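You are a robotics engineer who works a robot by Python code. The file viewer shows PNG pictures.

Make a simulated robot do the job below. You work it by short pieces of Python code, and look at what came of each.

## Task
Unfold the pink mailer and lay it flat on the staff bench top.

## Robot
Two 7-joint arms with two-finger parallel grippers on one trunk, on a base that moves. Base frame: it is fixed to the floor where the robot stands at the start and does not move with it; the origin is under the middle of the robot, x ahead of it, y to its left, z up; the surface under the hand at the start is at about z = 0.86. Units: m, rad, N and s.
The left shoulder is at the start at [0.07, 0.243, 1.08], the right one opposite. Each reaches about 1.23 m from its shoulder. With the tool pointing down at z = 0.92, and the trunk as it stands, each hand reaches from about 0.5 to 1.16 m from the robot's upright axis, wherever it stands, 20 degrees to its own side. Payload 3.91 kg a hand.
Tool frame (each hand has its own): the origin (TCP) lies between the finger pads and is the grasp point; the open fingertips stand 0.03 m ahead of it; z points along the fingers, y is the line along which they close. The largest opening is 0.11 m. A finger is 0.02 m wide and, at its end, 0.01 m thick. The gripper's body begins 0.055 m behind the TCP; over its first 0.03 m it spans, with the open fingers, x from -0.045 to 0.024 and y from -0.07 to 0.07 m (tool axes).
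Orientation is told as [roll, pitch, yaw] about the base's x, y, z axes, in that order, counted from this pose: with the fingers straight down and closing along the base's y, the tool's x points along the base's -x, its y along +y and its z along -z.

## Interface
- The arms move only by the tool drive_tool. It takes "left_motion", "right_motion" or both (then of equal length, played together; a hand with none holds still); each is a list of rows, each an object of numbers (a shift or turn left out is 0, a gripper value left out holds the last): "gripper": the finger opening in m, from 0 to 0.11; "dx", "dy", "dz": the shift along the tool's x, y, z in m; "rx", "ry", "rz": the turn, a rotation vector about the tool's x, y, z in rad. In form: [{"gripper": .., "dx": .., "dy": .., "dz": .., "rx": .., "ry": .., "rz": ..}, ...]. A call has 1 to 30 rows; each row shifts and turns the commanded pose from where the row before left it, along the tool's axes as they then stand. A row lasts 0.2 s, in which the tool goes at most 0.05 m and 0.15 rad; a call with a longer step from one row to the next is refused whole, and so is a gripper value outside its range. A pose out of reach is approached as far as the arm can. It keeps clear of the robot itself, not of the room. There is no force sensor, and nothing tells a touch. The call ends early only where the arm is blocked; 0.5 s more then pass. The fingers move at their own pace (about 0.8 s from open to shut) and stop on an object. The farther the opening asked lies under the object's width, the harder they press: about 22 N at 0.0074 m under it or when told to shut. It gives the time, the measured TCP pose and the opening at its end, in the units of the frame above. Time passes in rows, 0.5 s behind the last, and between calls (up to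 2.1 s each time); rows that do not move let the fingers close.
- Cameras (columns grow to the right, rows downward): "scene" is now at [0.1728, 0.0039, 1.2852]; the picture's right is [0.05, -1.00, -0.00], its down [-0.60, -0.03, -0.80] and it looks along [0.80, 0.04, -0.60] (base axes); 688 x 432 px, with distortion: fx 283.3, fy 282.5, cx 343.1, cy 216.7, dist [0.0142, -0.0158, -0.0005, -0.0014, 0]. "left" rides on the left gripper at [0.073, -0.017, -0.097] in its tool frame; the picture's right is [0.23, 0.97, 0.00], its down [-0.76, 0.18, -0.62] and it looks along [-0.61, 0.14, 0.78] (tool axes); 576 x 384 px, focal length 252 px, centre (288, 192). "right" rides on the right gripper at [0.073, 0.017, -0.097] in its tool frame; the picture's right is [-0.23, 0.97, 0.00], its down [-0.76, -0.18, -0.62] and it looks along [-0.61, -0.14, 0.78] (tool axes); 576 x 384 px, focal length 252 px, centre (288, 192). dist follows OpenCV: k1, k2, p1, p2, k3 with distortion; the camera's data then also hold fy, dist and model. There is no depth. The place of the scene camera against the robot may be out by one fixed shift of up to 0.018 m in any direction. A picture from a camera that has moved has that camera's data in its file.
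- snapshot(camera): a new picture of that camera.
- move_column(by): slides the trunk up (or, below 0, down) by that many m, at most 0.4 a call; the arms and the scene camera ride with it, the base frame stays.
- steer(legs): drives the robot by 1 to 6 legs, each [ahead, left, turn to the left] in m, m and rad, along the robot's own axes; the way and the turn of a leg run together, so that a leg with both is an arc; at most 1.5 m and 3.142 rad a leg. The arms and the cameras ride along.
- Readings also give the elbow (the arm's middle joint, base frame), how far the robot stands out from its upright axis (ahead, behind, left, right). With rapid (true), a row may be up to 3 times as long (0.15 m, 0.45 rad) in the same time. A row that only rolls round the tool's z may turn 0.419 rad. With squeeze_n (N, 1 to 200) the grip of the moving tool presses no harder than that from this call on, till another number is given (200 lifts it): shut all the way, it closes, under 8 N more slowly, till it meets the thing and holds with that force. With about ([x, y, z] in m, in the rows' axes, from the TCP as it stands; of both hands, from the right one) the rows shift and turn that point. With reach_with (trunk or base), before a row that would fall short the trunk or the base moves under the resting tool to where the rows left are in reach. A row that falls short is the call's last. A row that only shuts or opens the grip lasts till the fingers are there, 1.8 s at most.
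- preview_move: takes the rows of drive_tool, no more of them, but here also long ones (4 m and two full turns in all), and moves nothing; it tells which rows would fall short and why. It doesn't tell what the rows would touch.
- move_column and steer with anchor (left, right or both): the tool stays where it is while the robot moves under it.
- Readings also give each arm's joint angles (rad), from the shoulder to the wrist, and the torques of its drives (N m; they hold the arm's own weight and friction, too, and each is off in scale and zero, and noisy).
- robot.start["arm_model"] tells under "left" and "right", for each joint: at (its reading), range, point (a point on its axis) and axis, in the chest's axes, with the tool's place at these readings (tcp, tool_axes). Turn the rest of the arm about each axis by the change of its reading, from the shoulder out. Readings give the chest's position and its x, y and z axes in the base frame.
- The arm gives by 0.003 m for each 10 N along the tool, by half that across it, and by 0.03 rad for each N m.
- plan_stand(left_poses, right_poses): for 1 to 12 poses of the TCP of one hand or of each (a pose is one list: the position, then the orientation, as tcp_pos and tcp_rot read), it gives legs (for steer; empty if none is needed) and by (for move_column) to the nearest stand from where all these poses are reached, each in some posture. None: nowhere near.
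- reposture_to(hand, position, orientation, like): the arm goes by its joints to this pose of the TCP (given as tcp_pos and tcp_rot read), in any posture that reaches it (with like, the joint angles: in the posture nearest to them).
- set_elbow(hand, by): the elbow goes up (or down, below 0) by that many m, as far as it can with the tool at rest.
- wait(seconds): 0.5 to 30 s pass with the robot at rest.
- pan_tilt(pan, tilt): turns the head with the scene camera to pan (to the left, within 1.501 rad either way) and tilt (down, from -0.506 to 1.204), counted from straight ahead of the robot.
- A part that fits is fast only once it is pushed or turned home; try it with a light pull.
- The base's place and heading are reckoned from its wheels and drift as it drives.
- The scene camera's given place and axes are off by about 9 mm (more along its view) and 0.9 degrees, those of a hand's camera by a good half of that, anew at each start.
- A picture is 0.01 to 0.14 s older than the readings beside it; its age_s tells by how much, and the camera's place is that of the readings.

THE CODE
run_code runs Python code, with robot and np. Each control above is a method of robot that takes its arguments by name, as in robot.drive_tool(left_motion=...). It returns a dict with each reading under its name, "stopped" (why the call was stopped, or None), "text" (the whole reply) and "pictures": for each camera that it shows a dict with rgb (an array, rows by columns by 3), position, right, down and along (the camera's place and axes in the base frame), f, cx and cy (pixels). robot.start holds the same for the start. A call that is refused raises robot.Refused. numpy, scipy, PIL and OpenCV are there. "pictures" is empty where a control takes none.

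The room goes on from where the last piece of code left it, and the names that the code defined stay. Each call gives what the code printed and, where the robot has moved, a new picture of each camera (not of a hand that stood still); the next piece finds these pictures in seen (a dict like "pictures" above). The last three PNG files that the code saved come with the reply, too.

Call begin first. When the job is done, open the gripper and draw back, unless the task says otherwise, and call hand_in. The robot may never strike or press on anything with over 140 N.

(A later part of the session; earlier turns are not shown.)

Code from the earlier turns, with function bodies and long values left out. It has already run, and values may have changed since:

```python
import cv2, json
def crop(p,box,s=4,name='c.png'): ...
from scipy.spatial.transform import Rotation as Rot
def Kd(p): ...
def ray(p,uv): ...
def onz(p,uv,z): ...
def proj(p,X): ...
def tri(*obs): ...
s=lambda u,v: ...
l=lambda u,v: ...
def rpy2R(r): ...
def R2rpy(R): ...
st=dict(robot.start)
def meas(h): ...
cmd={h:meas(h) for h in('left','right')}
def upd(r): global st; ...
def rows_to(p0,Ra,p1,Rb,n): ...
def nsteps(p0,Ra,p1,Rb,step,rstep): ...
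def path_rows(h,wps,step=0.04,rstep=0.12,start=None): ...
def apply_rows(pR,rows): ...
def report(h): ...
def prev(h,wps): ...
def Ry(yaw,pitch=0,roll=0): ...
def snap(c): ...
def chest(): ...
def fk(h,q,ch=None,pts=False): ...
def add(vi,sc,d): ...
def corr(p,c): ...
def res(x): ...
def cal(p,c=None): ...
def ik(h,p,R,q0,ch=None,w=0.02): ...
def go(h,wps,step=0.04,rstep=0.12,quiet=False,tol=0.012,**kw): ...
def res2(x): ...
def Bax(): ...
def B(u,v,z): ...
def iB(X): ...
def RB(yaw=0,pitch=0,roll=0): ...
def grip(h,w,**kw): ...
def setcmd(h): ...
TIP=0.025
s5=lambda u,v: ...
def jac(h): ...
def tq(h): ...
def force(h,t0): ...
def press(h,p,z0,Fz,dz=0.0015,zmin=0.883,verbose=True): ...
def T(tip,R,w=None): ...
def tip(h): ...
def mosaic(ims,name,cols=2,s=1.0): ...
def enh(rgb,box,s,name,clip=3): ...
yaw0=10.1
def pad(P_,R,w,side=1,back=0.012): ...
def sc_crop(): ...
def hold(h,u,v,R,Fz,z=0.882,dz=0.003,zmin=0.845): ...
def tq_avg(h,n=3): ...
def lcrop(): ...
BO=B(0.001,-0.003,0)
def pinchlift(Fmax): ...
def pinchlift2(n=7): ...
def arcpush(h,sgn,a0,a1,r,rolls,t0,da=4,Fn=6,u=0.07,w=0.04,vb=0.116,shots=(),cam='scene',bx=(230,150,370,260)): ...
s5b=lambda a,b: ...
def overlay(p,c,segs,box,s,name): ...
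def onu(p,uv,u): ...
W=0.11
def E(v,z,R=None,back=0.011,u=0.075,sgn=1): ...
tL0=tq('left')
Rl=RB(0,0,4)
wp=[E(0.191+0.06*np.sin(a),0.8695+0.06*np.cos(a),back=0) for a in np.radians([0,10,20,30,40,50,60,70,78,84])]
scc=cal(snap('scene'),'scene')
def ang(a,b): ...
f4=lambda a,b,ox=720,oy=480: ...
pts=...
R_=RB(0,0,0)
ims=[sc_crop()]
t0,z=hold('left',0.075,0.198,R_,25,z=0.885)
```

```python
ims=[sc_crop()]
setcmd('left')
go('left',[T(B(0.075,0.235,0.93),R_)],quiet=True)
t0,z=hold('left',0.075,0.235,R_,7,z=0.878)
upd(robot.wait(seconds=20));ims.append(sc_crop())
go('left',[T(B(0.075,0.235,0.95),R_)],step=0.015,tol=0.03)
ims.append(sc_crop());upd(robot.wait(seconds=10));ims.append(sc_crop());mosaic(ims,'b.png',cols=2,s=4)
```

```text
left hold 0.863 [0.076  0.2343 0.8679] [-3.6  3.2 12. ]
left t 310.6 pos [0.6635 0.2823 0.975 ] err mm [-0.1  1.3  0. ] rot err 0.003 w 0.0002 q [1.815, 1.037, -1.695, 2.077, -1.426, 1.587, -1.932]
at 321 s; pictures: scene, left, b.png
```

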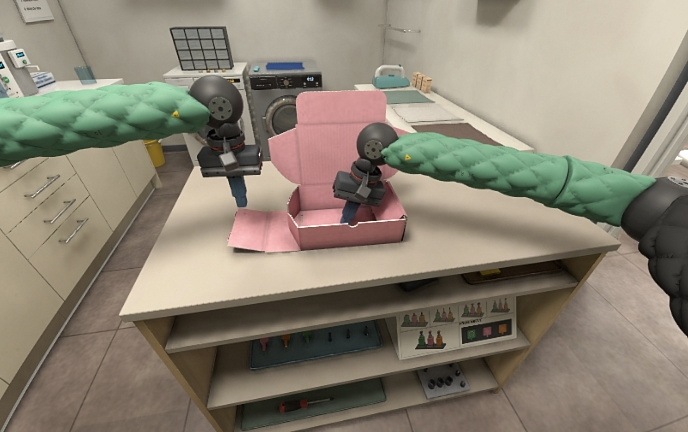

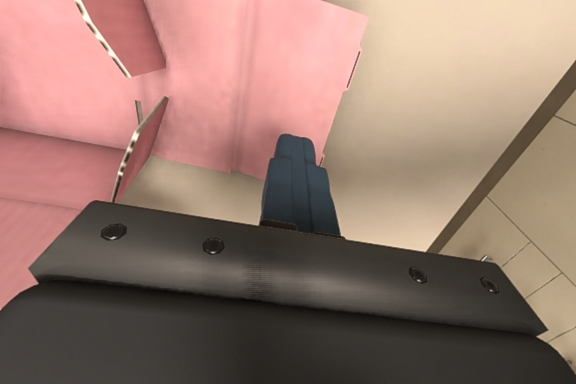

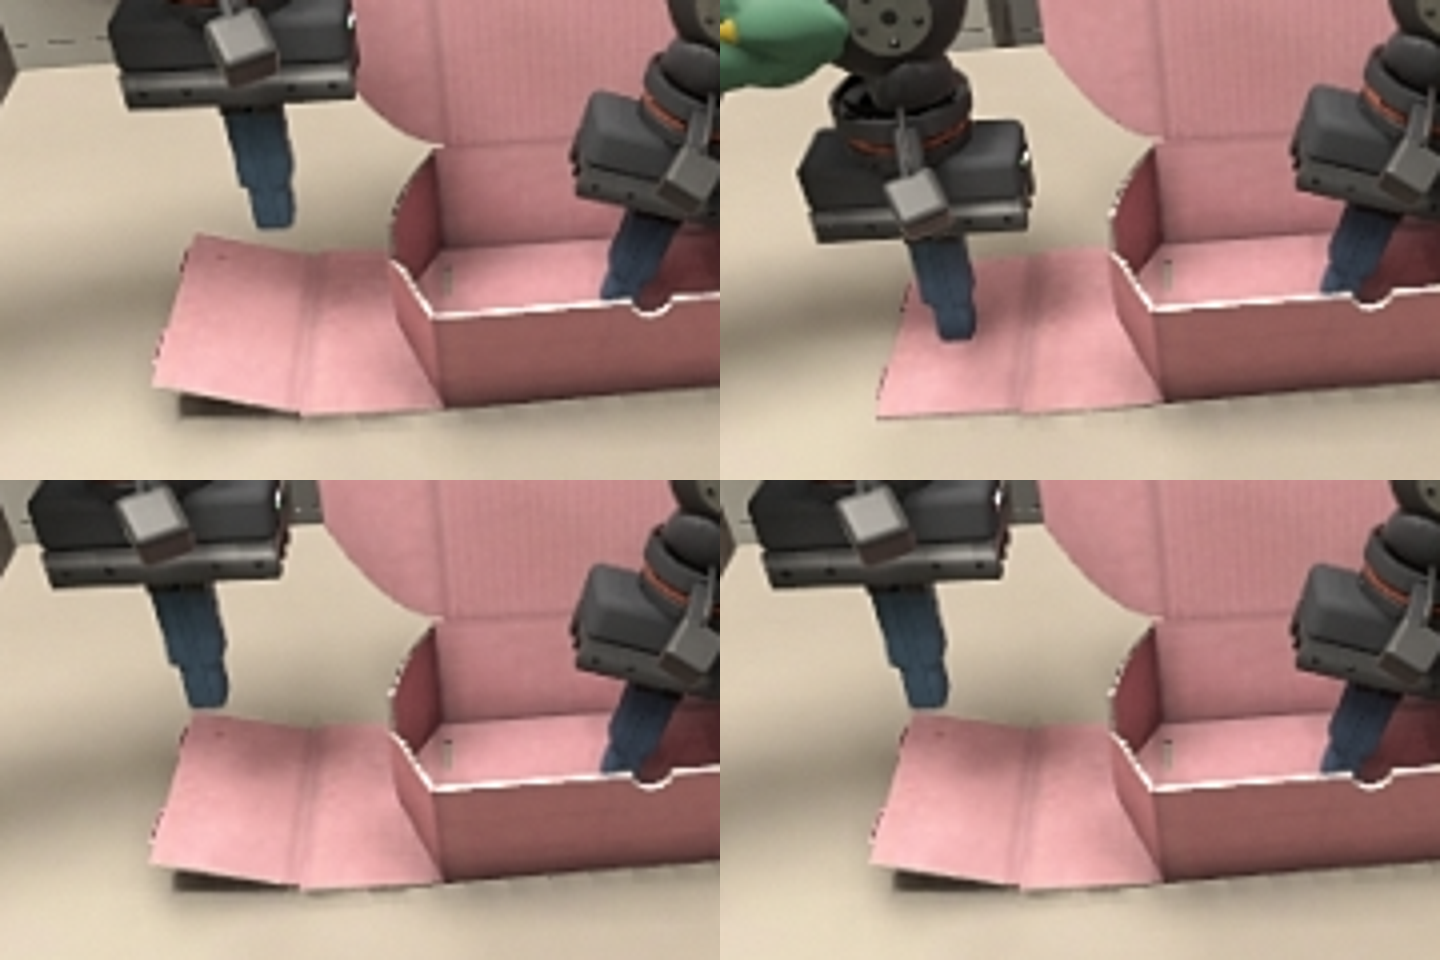

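```python
def pinkness(rgb):
    a=rgb.astype(float);return (a[...,0]-a[...,1])/(a[...,0]+a[...,1]+1)
def profile(vs,u=0.003,sc=None):
    sc=sc or snap('scene');c=cal(sc,'scene');pk=cv2.GaussianBlur(pinkness(sc['rgb']),(0,0),0.6).astype(np.float32);out=[]
    for v in vs:
        zs=np.arange(0.85,0.95,0.0005);uv=proj(c,np.array([B(u,v,z) for z in zs]))-0.5
        val=cv2.remap(pk,uv[None,:,0].astype(np.float32),uv[None,:,1].astype(np.float32),cv2.INTER_LINEAR)[0]
        k=np.where(val>0.115)[0];out.append(zs[k[0]] if len(k) else np.nan)
    return np.array(out)
def side(sg=1):
    v1=np.arange(0.135,0.186,0.005);v2=np.arange(0.205,0.251,0.005);sc=snap('scene')
    a=profile(sg*v1,0.0,sc);b=profile(sg*v2,0.004,sc)
    print('wall',round(np.degrees(np.arctan(np.polyfit(v1,a,1)[0])),1),'flap',round(np.degrees(np.arctan(np.polyfit(v2,b,1)[0])),1),a[[0,-1]],b[[0,-1]])
side()
go('left',[T(B(0.025,0.197,0.90),R_)],quiet=True)
t0,z=hold('left',0.025,0.197,R_,25,z=0.878)
go('left',[T(B(0.125,0.197,z),R_)],step=0.006,tol=0.03);print(force('left',t0))
go('left',[T(B(0.125,0.197,0.90),R_),T(B(0.075,0.21,0.95),R_)],step=0.015,tol=0.03)
side()
```

```text
wall 6.3 flap 21.8 [0.869  0.8725] [0.876 0.894]
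left hold 0.857 [0.0253 0.198  0.8674] [ 0.7  1.1 27.1]
left t 329.7 pos [0.7151 0.2494 0.8934] err mm [-4.4 -3.  11.4] rot err 0.01 w 0.0002 q [1.712, 0.93, -1.749, 1.958, -1.508, 1.478, -1.953]
[-23.2716  -3.2613  20.9405]
left t 331.8 pos [0.6683 0.2558 0.9744] err mm [ 0.3 -0.6 -0.6] rot err 0.001 w 0.0002 q [1.817, 0.991, -1.691, 2.072, -1.421, 1.58, -1.894]
wall 17.1 flap nan [0.906  0.9215] [0.9305    nan]
at 332 s; pictures: scene, left
```

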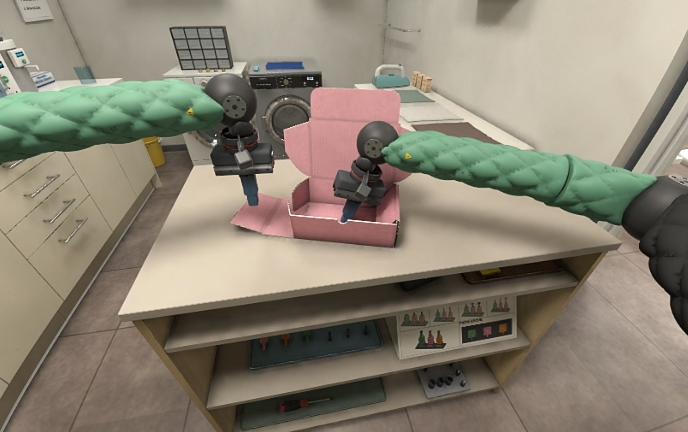

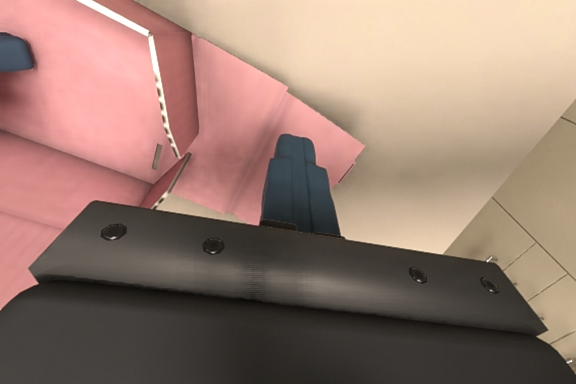

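```python
sc=snap('scene');crop(sc,(210,150,430,270),6,'a.png')
v=snap('left');crop(v,(0,0,576,260),2,'b.png')
print(tip('right'))
```

```text
[0.0815 0.0032 0.8688]
at 332 s; pictures: a.png, b.png
```

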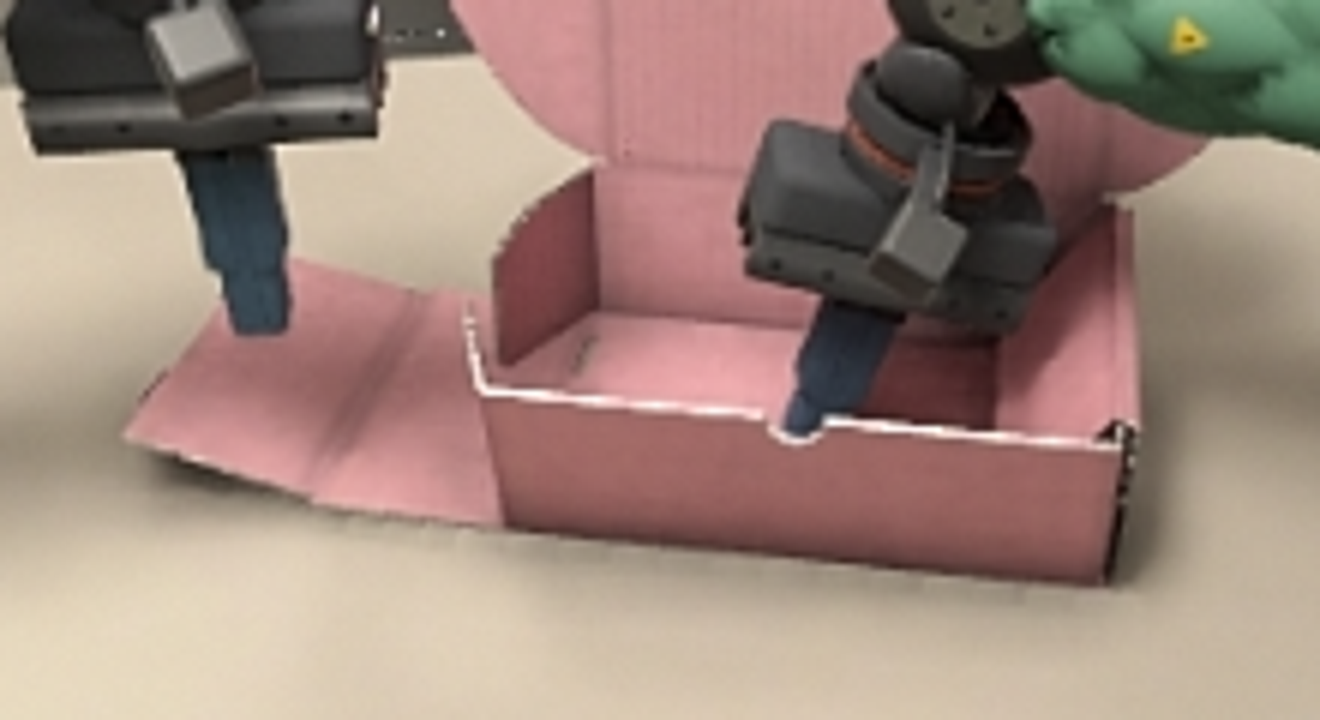

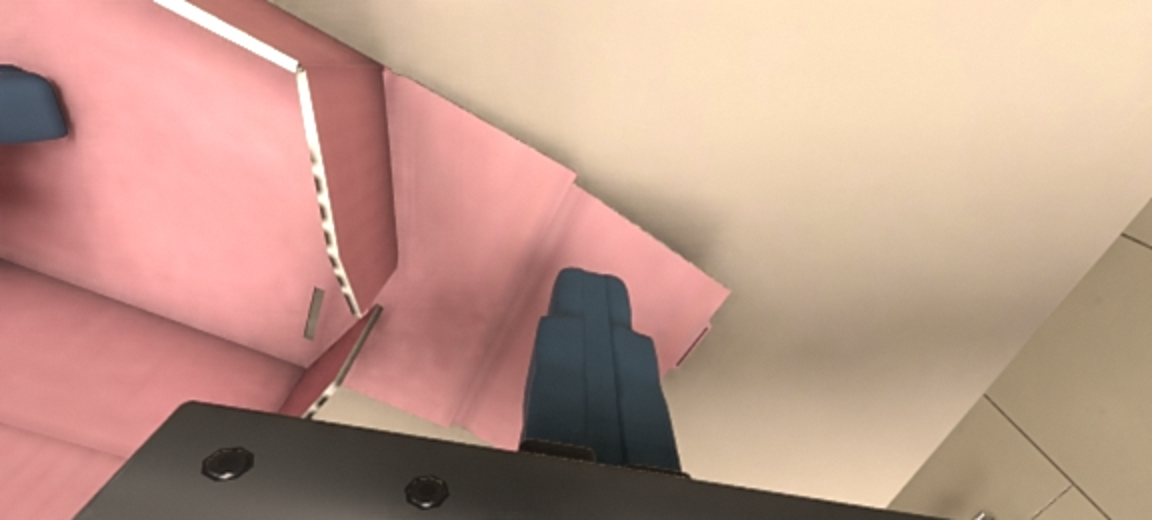

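```python
def setframe(FL,FR):
    global BO,yaw0
    d=FL-FR;yaw0=float(np.degrees(np.arctan2(-d[0],d[1])));BO=(FL+FR)/2*[1,1,0];print('yaw',round(yaw0,1),'BO',BO,'width',round(np.linalg.norm(d),4))
scc=cal(sc,'scene');g=lambda a,b:(210+a/6,150+b/6)
setframe(onz(scc,g(505,525),0.865),onz(scc,g(1108,583),0.865))
print(iB(onz(cal(v),(385/2,68/2),0.867)),iB(onz(cal(v),(577/2,175/2),0.872)))
side()
piv=meas('right')[0]+meas('right')[1][:,2]*TIP
Rk=cmd['left'][1]
go('left',[T(B(0.075,0.193,0.90),Rk)],quiet=True)
t0,z=hold('left',0.075,0.193,Rk,14,z=0.878)
P0=B(0.075,0.193,z);dA=13.4-yaw0;wp=[]
for a in np.radians(np.linspace(0,dA+0.7,12)[1:]):
    Rz=Rot.from_rotvec([0,0,a]).as_matrix();q=Rz@(P0-piv)+piv;wp.append(T(q,Rz@Rk))
go('left',wp,step=0.008,tol=0.03);print(force('left',t0))
go('left',[(cmd['left'][0]+[0,0,0.09],None)],step=0.015,tol=0.03)
sc=snap('scene');crop(sc,(210,150,430,270),6,'a.png')
```

```text
yaw -4.4 BO [0.6437 0.0535 0.    ] width 0.2343
[-0.0008  0.1167  0.867 ] [-0.0007  0.1942  0.872 ]
wall 4.1 flap 17.4 [0.866 0.869] [0.8715 0.8835]
left hold 0.863 [0.0766 0.1939 0.8692] [-0.3 -0.3 17. ]
left t 339.3 pos [0.6756 0.2387 0.8937] err mm [2.6 0.9 5.7] rot err 0.011 w 0.0002 q [1.712, 0.956, -1.738, 2.066, -1.543, 1.484, -1.543]
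[ 8.2392  4.5163 18.5926]
left t 340.9 pos [0.6734 0.2362 0.9766] err mm [ 0.4 -1.6 -1.4] rot err 0.004 w 0.0002 q [1.808, 0.953, -1.679, 2.056, -1.417, 1.581, -1.55]
at 341 s; pictures: scene, right, left, a.png
```

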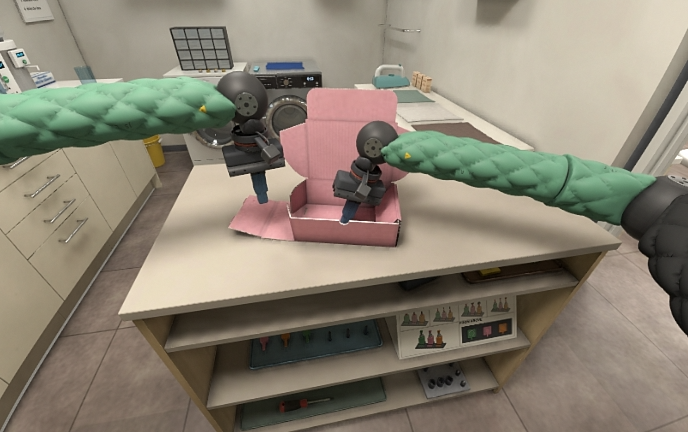

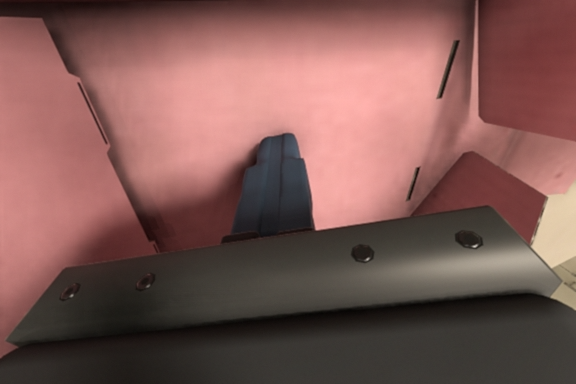

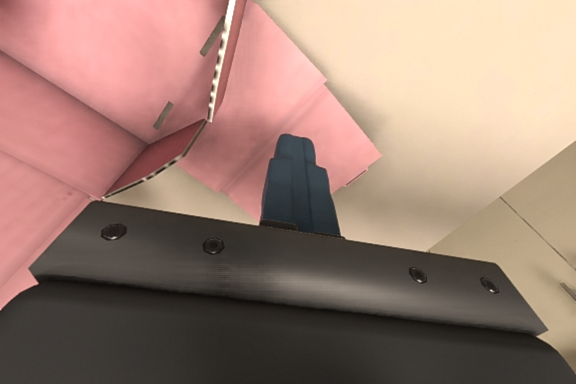

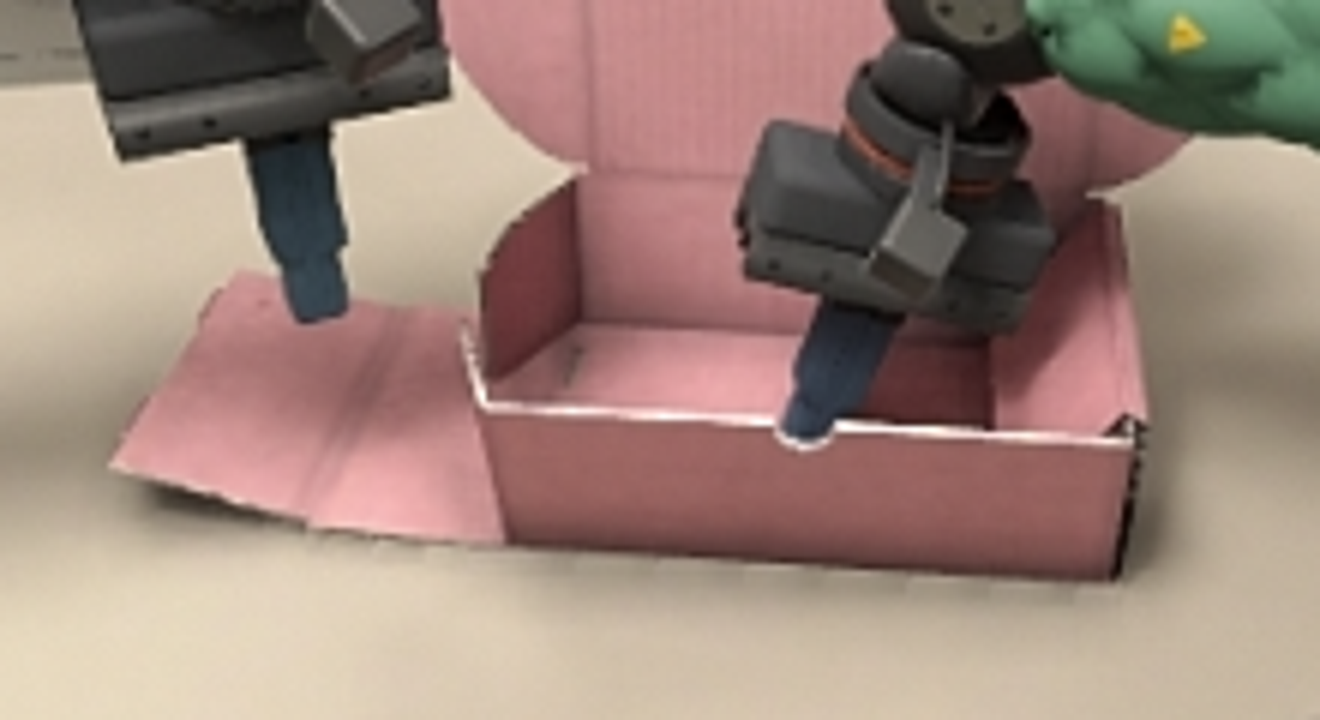

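```python
scc=cal(sc,'scene')
setframe(onz(scc,g(508,543),0.865),onz(scc,g(1117,578),0.865));side()
for uv in [(100,272),(10,395),(155,190)]: print(onz(scc,uv,0.0))
r=upd(robot.pan_tilt(pan=1.0,tilt=0.35));a=snap('scene')
r=upd(robot.pan_tilt(pan=-1.0,tilt=0.35));b=snap('scene')
r=upd(robot.pan_tilt(pan=0.045,tilt=0.635))
mosaic([a['rgb'],b['rgb']],'a.png',cols=1,s=1.3);print(st['left_elbow'],st['right_elbow'],st['stands out'])
```

```text
yaw -1.1 BO [0.6384 0.0499 0.    ] width 0.2339
wall 6.2 flap 17.6 [0.867  0.8705] [0.8725 0.887 ]
[1.2392 1.5444 0.    ]
[0.5506 1.4358 0.    ]
[ 2.1714  1.7648 -0.    ]
[0.4051, 0.6616, 1.1606] [0.5533, -0.4875, 1.0374] [0.775, 0.27, 0.747, 0.564]
at 347 s; pictures: scene, a.png
```

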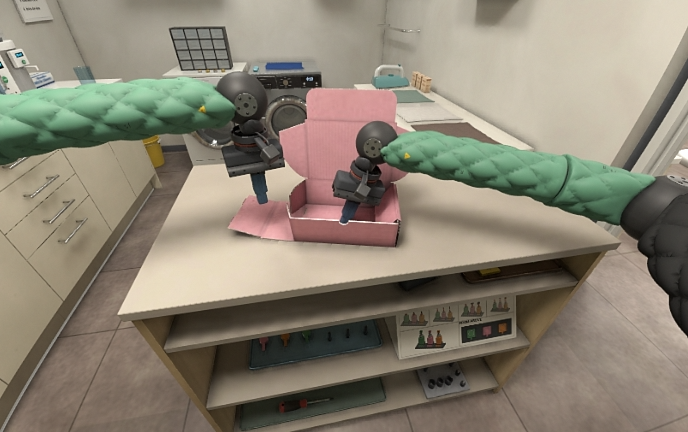

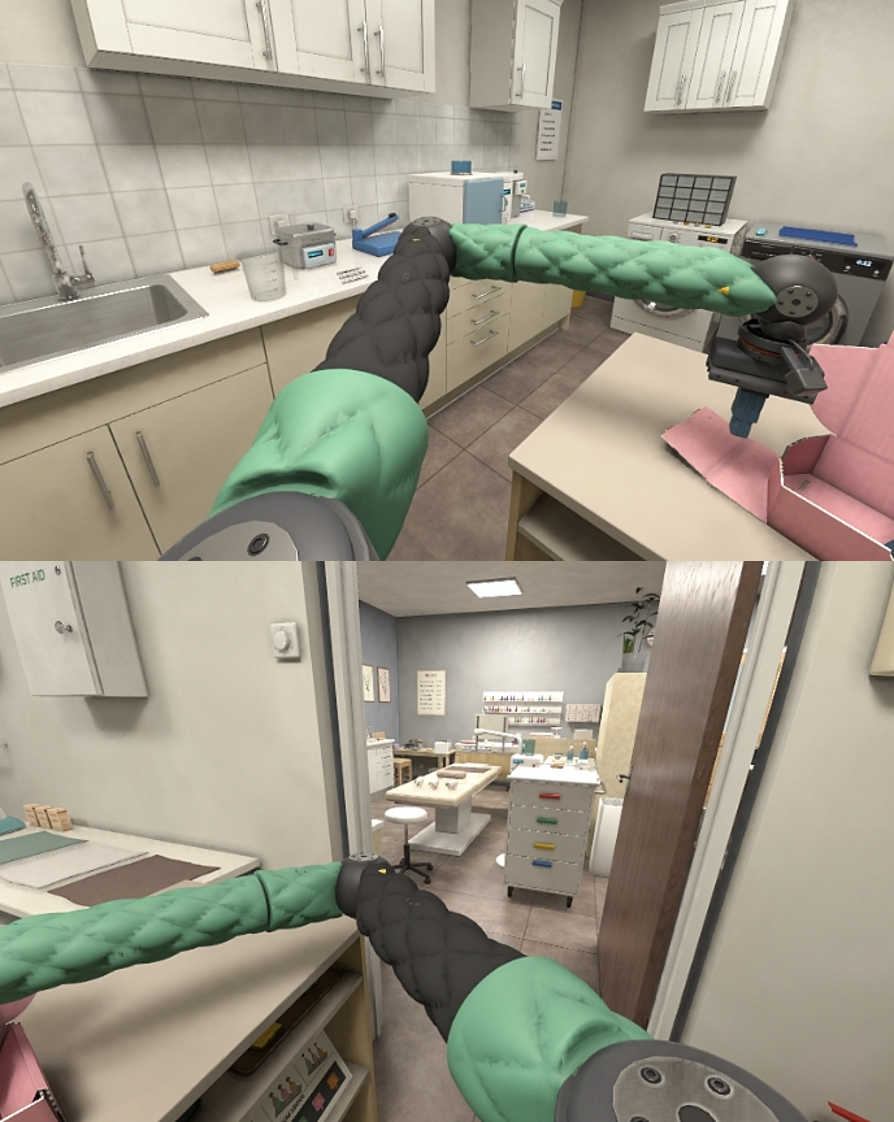

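```python
setcmd('left')
def LP(v,z,w,sl=28,sgn=1,u=0.075):   # lower pad tip edge at (v,z); tool axis slopes by sl, pointing inward
    return pad(B(u,sgn*v,z),RB(0,0,-sgn*(90-sl)),w,sgn,0.0)
wp=[LP(0.29,0.95,0.06,50),LP(0.285,0.90,0.06),LP(0.28,0.879,0.06)]
prev('left',wp+[LP(0.232,0.879,0.06),LP(0.207,0.936,0.002)])
go('left',wp[:2],step=0.03);go('left',wp[2:],step=0.01);print(st['left_elbow'])
box=(170,150,370,270);ims=[sc_crop()];t0=tq('left')
go('left',[LP(0.255,0.879,0.06)],step=0.008);print(force('left',t0));ims.append(sc_crop())
mosaic(ims,'b.png',cols=2,s=3.8)
```

```text
every row is in reach
left t 349.4 pos [0.719  0.343  0.9397] err mm [0.1 1.6 1.5] rot err 0.004 w 0.0603 q [1.405, 1.248, -1.459, 1.815, -0.607, 1.073, -2.899]
left t 350.3 pos [0.7173 0.3371 0.9174] err mm [-1.5  0.7  0.2] rot err 0.002 w 0.0603 q [1.374, 1.243, -1.461, 1.817, -0.616, 1.054, -2.918]
[0.2758, 0.7428, 1.0444]
left t 351.4 pos [0.7185 0.3121 0.9173] err mm [0.2 0.7 0.1] rot err 0.002 w 0.0603 q [1.37, 1.218, -1.456, 1.838, -0.637, 1.019, -2.887]
[-3.4666 -0.0859  0.9599]
at 351 s; pictures: scene, left, b.png
```

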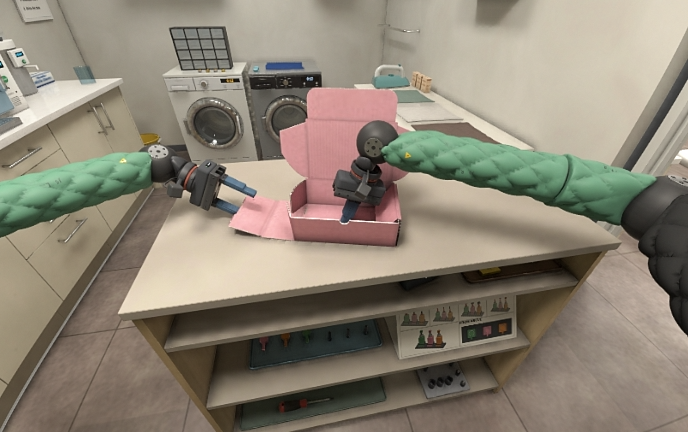

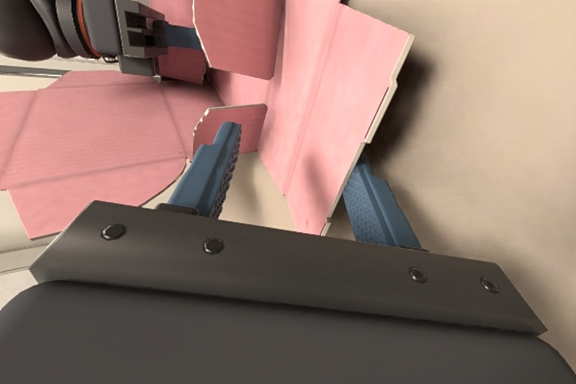

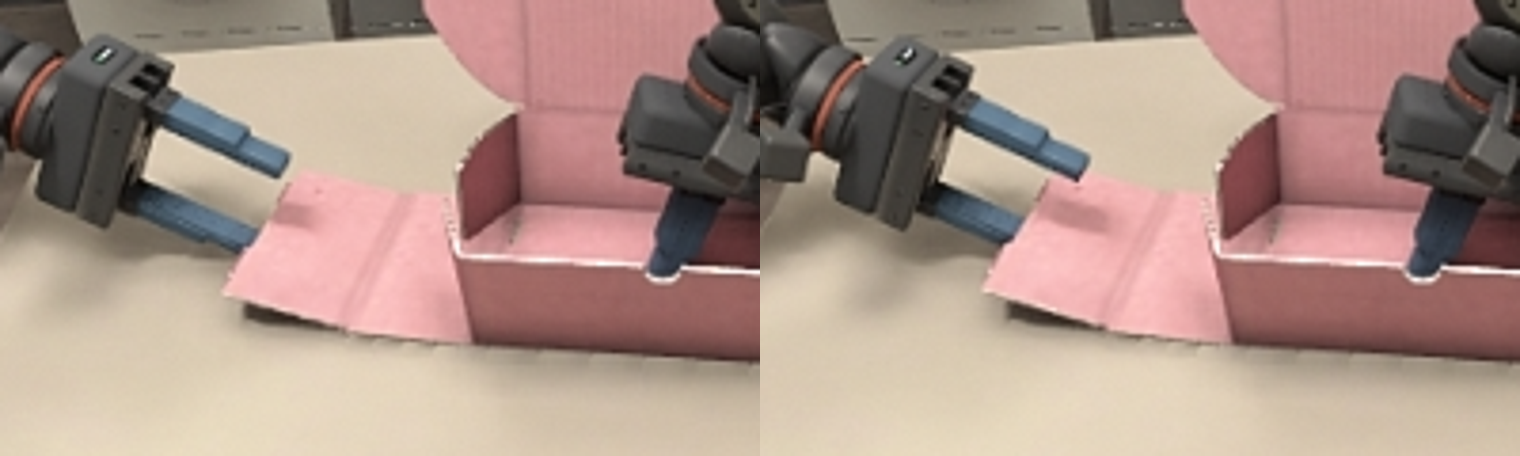

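```python
def chain(a,sl=28,d=0.036,w=0.002,sgn=1):
    a=np.radians(a);s_=np.radians(sl)
    H=np.array([0.116+0.078*np.cos(a),0.8665+0.078*np.sin(a)])
    P_=H+d*np.array([np.cos(s_),np.sin(s_)])-0.0015*np.array([-np.sin(s_),np.cos(s_)])
    return LP(P_[0],P_[1],w,sl,sgn)
go('left',[LP(0.235,0.885,0.06),chain(12,w=0.06),chain(20,w=0.06)],step=0.008)
go('left',[chain(20+k,w=w) for k,w in enumerate([0.05,0.04,0.03,0.02,0.012])],step=0.006,squeeze_n=10)
go('left',[chain(26,w=0.005),chain(27,w=0.005),chain(28,w=0.005)],step=0.004);grip('left',0.001)
t0=tq('left');ims=[sc_crop()]
go('left',[chain(a,w=0.001) for a in (32,36,40,44)],step=0.005);print(force('left',t0),st['left_width'])
ims.append(sc_crop());mosaic(ims,'b.png',cols=2,s=3.8)
sc=snap('scene');crop(sc,(210,150,350,260),8,'a.png')
```

```text
left t 353.5 pos [0.7174 0.2785 0.9467] err mm [-0.3  0.3 -0.3] rot err 0.002 w 0.0604 q [1.443, 1.192, -1.48, 1.874, -0.648, 0.986, -2.806]
left t 354.9 pos [0.7166 0.2899 0.9314] err mm [-1.3  2.5  0.6] rot err 0.004 w 0.0366 q [1.414, 1.201, -1.475, 1.866, -0.639, 0.991, -2.84]
left t 357.2 pos [0.7172 0.2893 0.9332] err mm [-0.7  2.6  0.6] rot err 0.004 w 0.0047 q [1.419, 1.199, -1.473, 1.866, -0.648, 0.995, -2.827]
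left width 0.0026
left t 360.0 pos [0.7181 0.2764 0.9488] err mm [0.4 1.5 0.4] rot err 0.001 w 0.0026 q [1.429, 1.189, -1.459, 1.88, -0.654, 0.988, -2.794]
[ 2.6986  1.8038 -1.1935] 0.0026
at 360 s; pictures: scene, left, b.png, a.png
```

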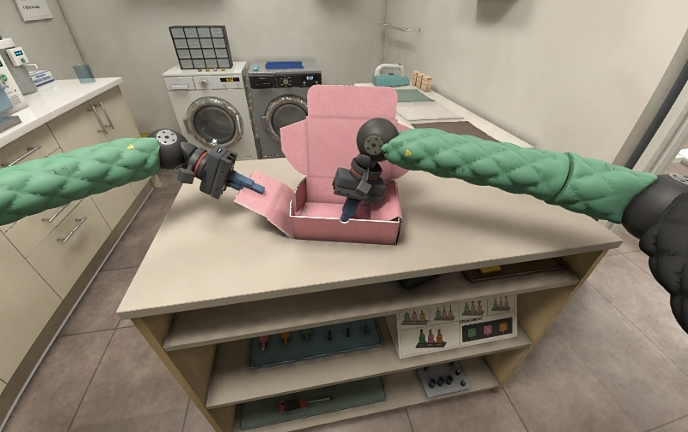

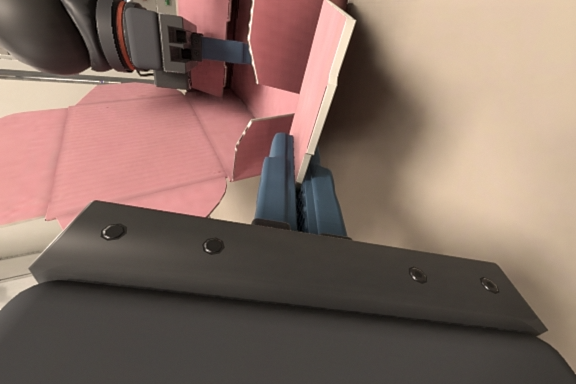

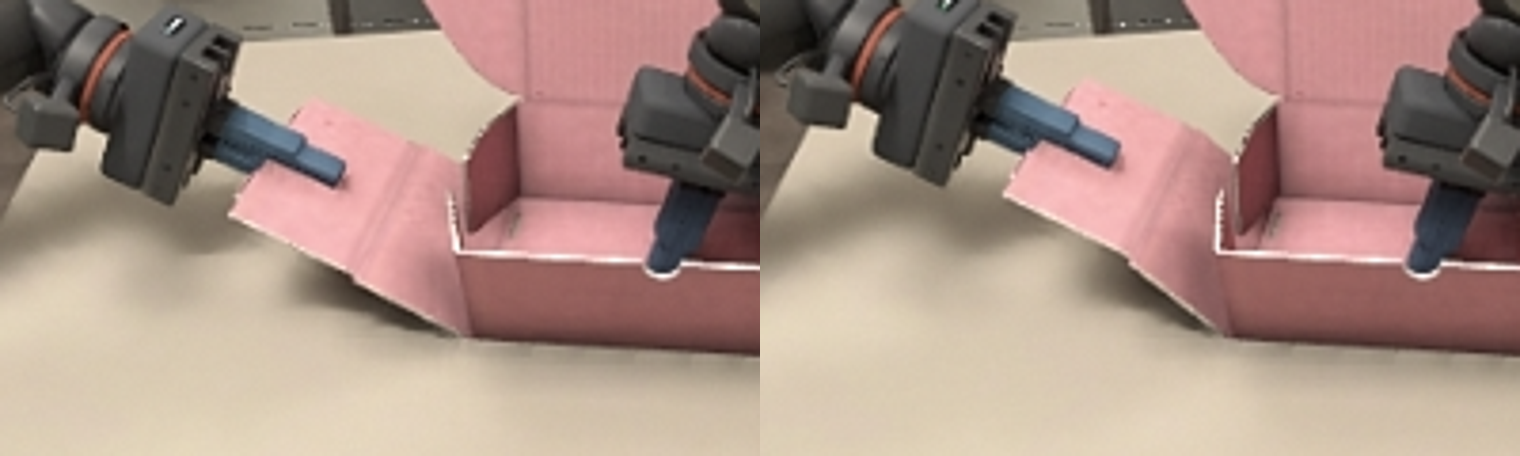

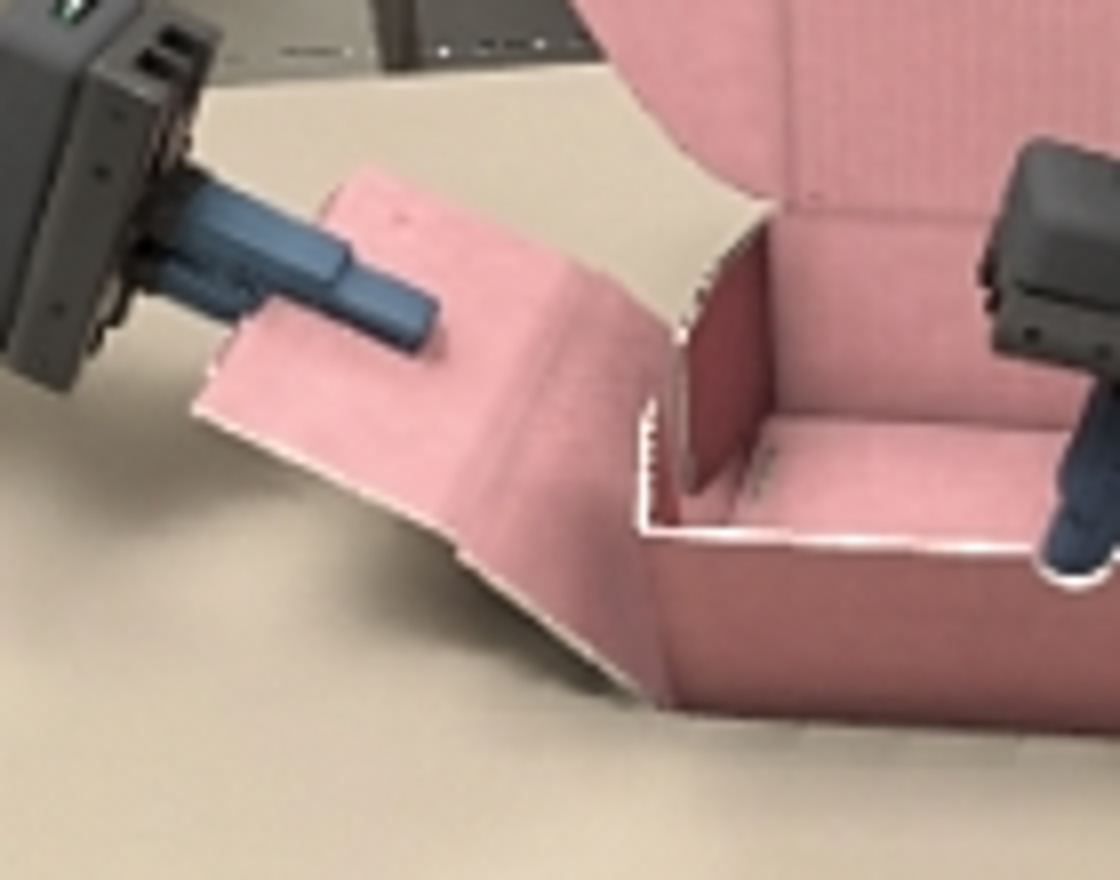

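```python
scc=cal(sc,'scene');g8=lambda a,b:(210+a/8,150+b/8)
pts=[onu(scc,g8(660,708),0.0),onu(scc,g8(460,552),0.0),onu(scc,g8(457,545),0.004),onu(scc,g8(195,412),0.004)]
print(np.array(pts),ang(pts[0],pts[1]),ang(pts[2],pts[3]))
upd(robot.wait(seconds=12))
go('left',[chain(a,w=0.001) for a in (40,35,30,28)],step=0.005)
grip('left',0.03,squeeze_n=200)
p,R=cmd['left'];go('left',[(p-R[:,2]*0.06,None),(p-R[:,2]*0.06+[0,0,0.04],RB(0,0,-30))],step=0.015)
side()
sc=snap('scene');crop(sc,(210,150,350,260),8,'a.png')
```

```text
[[-0.      0.1214  0.8653]
 [-0.      0.1718  0.9186]
 [ 0.004   0.1739  0.9178]
 [ 0.004   0.2388  0.9582]] 46.6 31.9
left t 374.0 pos [0.7183 0.291  0.931 ] err mm [0.4 3.4 0.1] rot err 0.005 w 0.0026 q [1.4, 1.199, -1.464, 1.861, -0.641, 0.993, -2.843]
left width 0.0297
left t 377.8 pos [0.7167 0.3415 0.9983] err mm [-2.2  0.9 -0.7] rot err 0.0 w 0.0297 q [1.695, 1.175, -1.546, 1.874, -1.082, 1.354, -2.477]
wall 18.6 flap 35.8 [0.8735 0.895 ] [0.8895 0.9305]
at 378 s; pictures: scene, left, a.png
```

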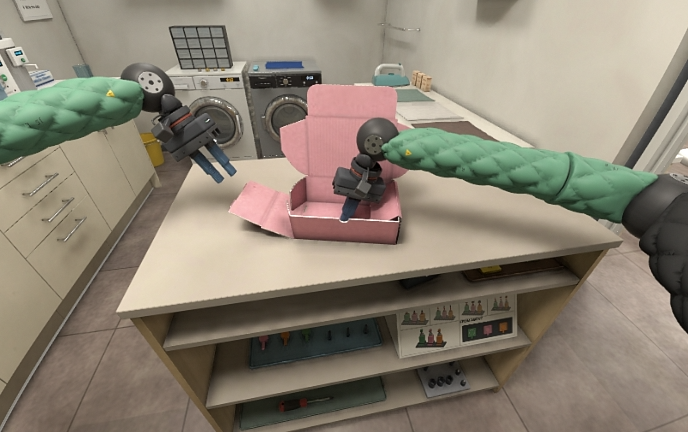

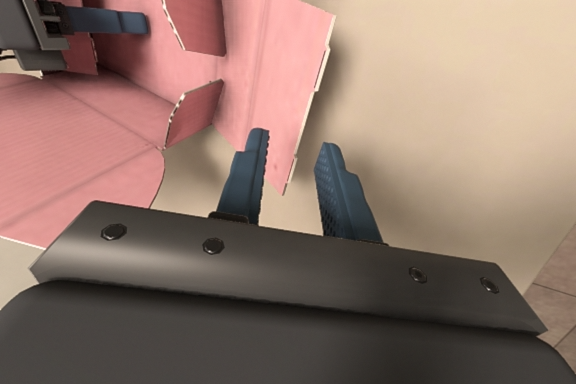

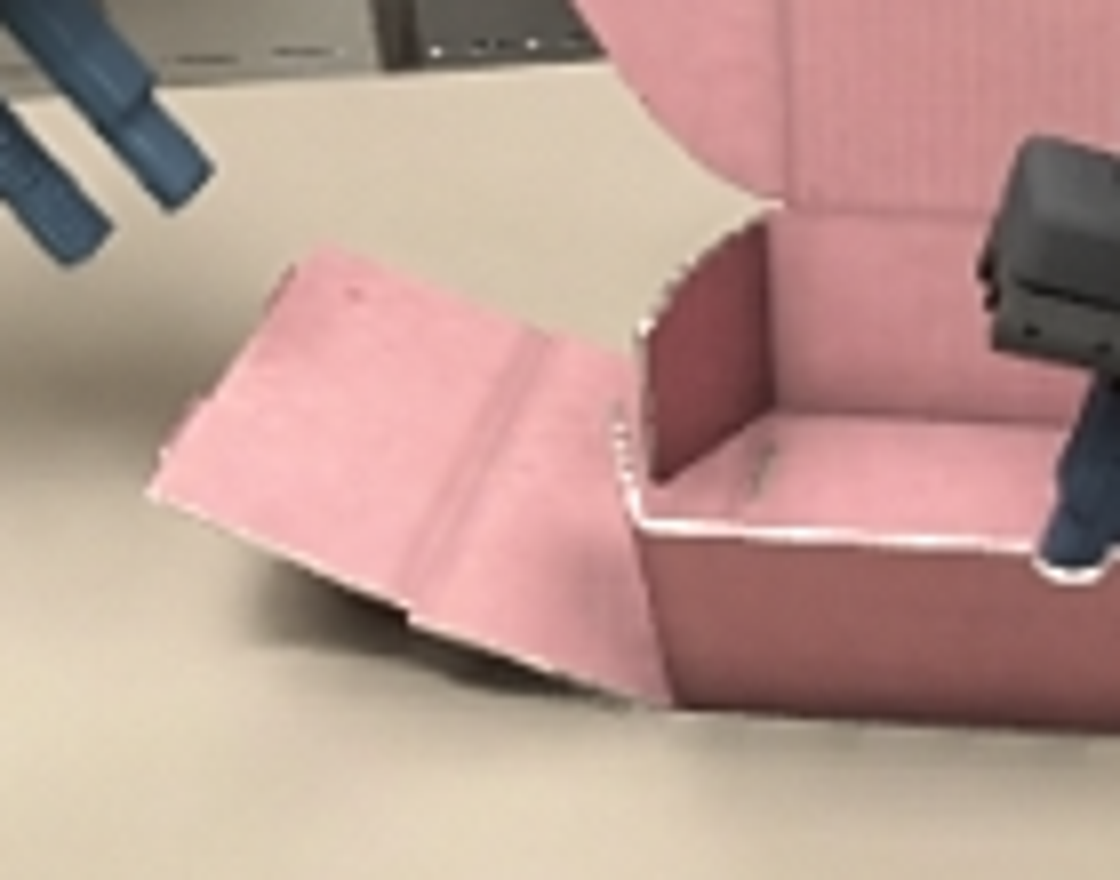

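```python
def sideang(sc,gf,a,b,c,d):
    scc=cal(sc,'scene');pts=[onu(scc,gf(*a),0.0),onu(scc,gf(*b),0.0),onu(scc,gf(*c),0.004),onu(scc,gf(*d),0.004)]
    print(np.array(pts),ang(pts[0],pts[1]),ang(pts[2],pts[3]))
sideang(sc,g8,(672,706),(410,620),(410,610),(148,492))
v=snap('left');vc=cal(v);scc=cal(sc,'scene')
for n,a,b in [('flap front',(148,492),(337,14)),('flap back',(328,243),(284,195))]:
    X,e=tri((scc,g8(*a)),(vc,b));print(n,iB(X),e)
crop(v,(120,0,480,240),3,'a.png')
```

```text
[[ 0.      0.118   0.8656]
 [-0.      0.1901  0.8924]
 [ 0.004   0.1913  0.8928]
 [ 0.004   0.2583  0.9298]] 20.4 28.9
flap front [0.0096 0.2629 0.9246] [0.0012, 0.0012]
flap back [0.1529 0.2605 0.9231] [0.0012, 0.0012]
at 378 s; pictures: a.png
```

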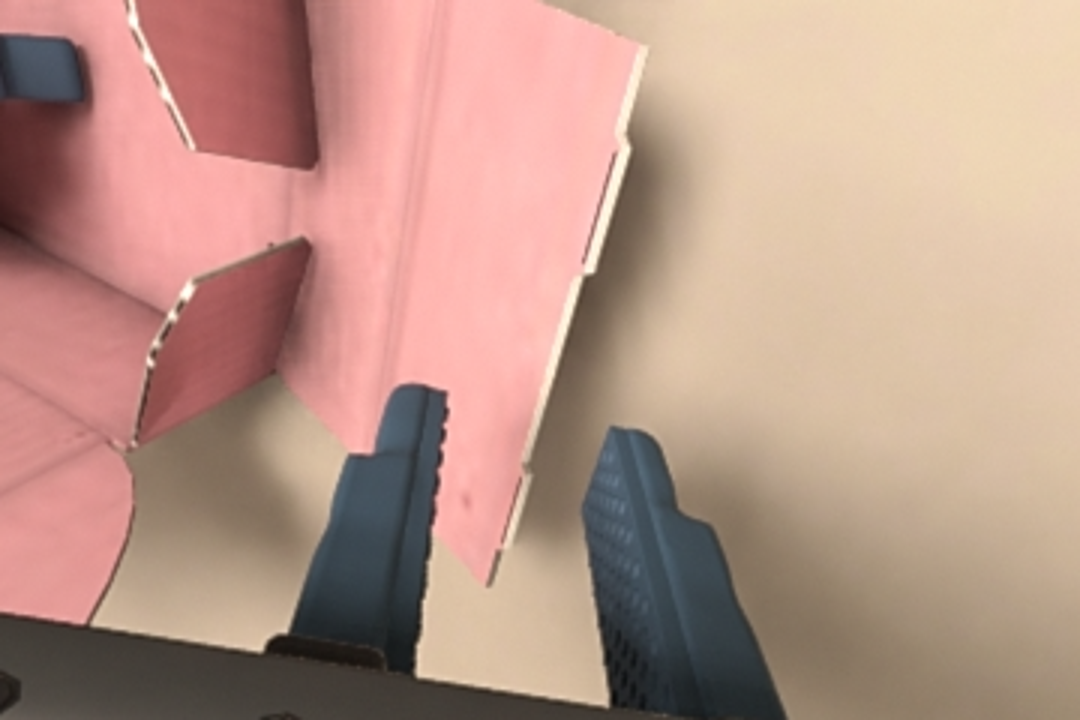

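```python
def chain(a,sl=28,d=0.036,w=0.002,sgn=1,off=0.0015):
    a=np.radians(a);s_=np.radians(sl)
    H=np.array([0.116+0.078*np.cos(a),0.8665+0.078*np.sin(a)])
    P_=H+d*np.array([np.cos(s_),np.sin(s_)])-off*np.array([-np.sin(s_),np.cos(s_)])
    return LP(P_[0],P_[1],w,sl,sgn)
setcmd('left')
prev('left',[chain(20,d=0.095,w=0.025,off=0.0125),chain(20,w=0.025,off=0.0125),chain(52,sl=21)])
go('left',[chain(20,d=0.095,w=0.025,off=0.0125)],step=0.02)
go('left',[chain(20,w=0.025,off=0.0125)],step=0.012);grip('left',0.001,squeeze_n=10)
cmd['left']=chain(20,w=0.003)[:2]
t0=tq('left')
go('left',[chain(a,sl,w=0.001) for a,sl in [(26,28),(32,27),(38,25),(44,23),(48,22),(51,21)]],step=0.005);print(force('left',t0),st['left_width'])
sc=snap('scene');crop(sc,(210,150,350,260),8,'a.png')
upd(robot.wait(seconds=3))
go('left',[chain(a,sl,w=0.001) for a,sl in [(46,23),(40,26),(34,28),(28,28)]],step=0.005)
grip('left',0.03,squeeze_n=200)
p,R=cmd['left'];go('left',[(p-R[:,2]*0.06,None),(p-R[:,2]*0.06+[0,0,0.04],RB(0,0,-30))],step=0.015)
sc2=snap('scene');crop(sc2,(210,150,350,260),8,'b.png')
```

```text
every row is in reach
left t 379.3 pos [0.7196 0.3453 0.9488] err mm [ 0.6  1.6 -0.7] rot err 0.009 w 0.0249 q [1.47, 1.255, -1.494, 1.817, -0.59, 1.08, -2.878]
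left t 381.2 pos [0.7202 0.2924 0.9236] err mm [2.2 0.8 1.8] rot err 0.005 w 0.0249 q [1.428, 1.201, -1.494, 1.859, -0.63, 0.991, -2.852]
left width 0.0024
left t 384.9 pos [0.7179 0.2702 0.9471] err mm [ 0.3 -0.6 -0.9] rot err 0.011 w 0.0027 q [1.398, 1.189, -1.45, 1.873, -0.529, 0.948, -2.892]
[-0.5184 -2.5252 -6.3531] 0.0027
left t 389.8 pos [0.7188 0.2873 0.9315] err mm [ 0.9 -0.3  0.6] rot err 0.005 w 0.0027 q [1.424, 1.196, -1.478, 1.864, -0.635, 0.991, -2.836]
left width 0.0295
left t 392.7 pos [0.7221 0.3423 1.0011] err mm [3.2 1.7 2.1] rot err 0.003 w 0.0295 q [1.747, 1.168, -1.588, 1.861, -1.058, 1.356, -2.482]
at 393 s; pictures: scene, left, a.png, b.png
```

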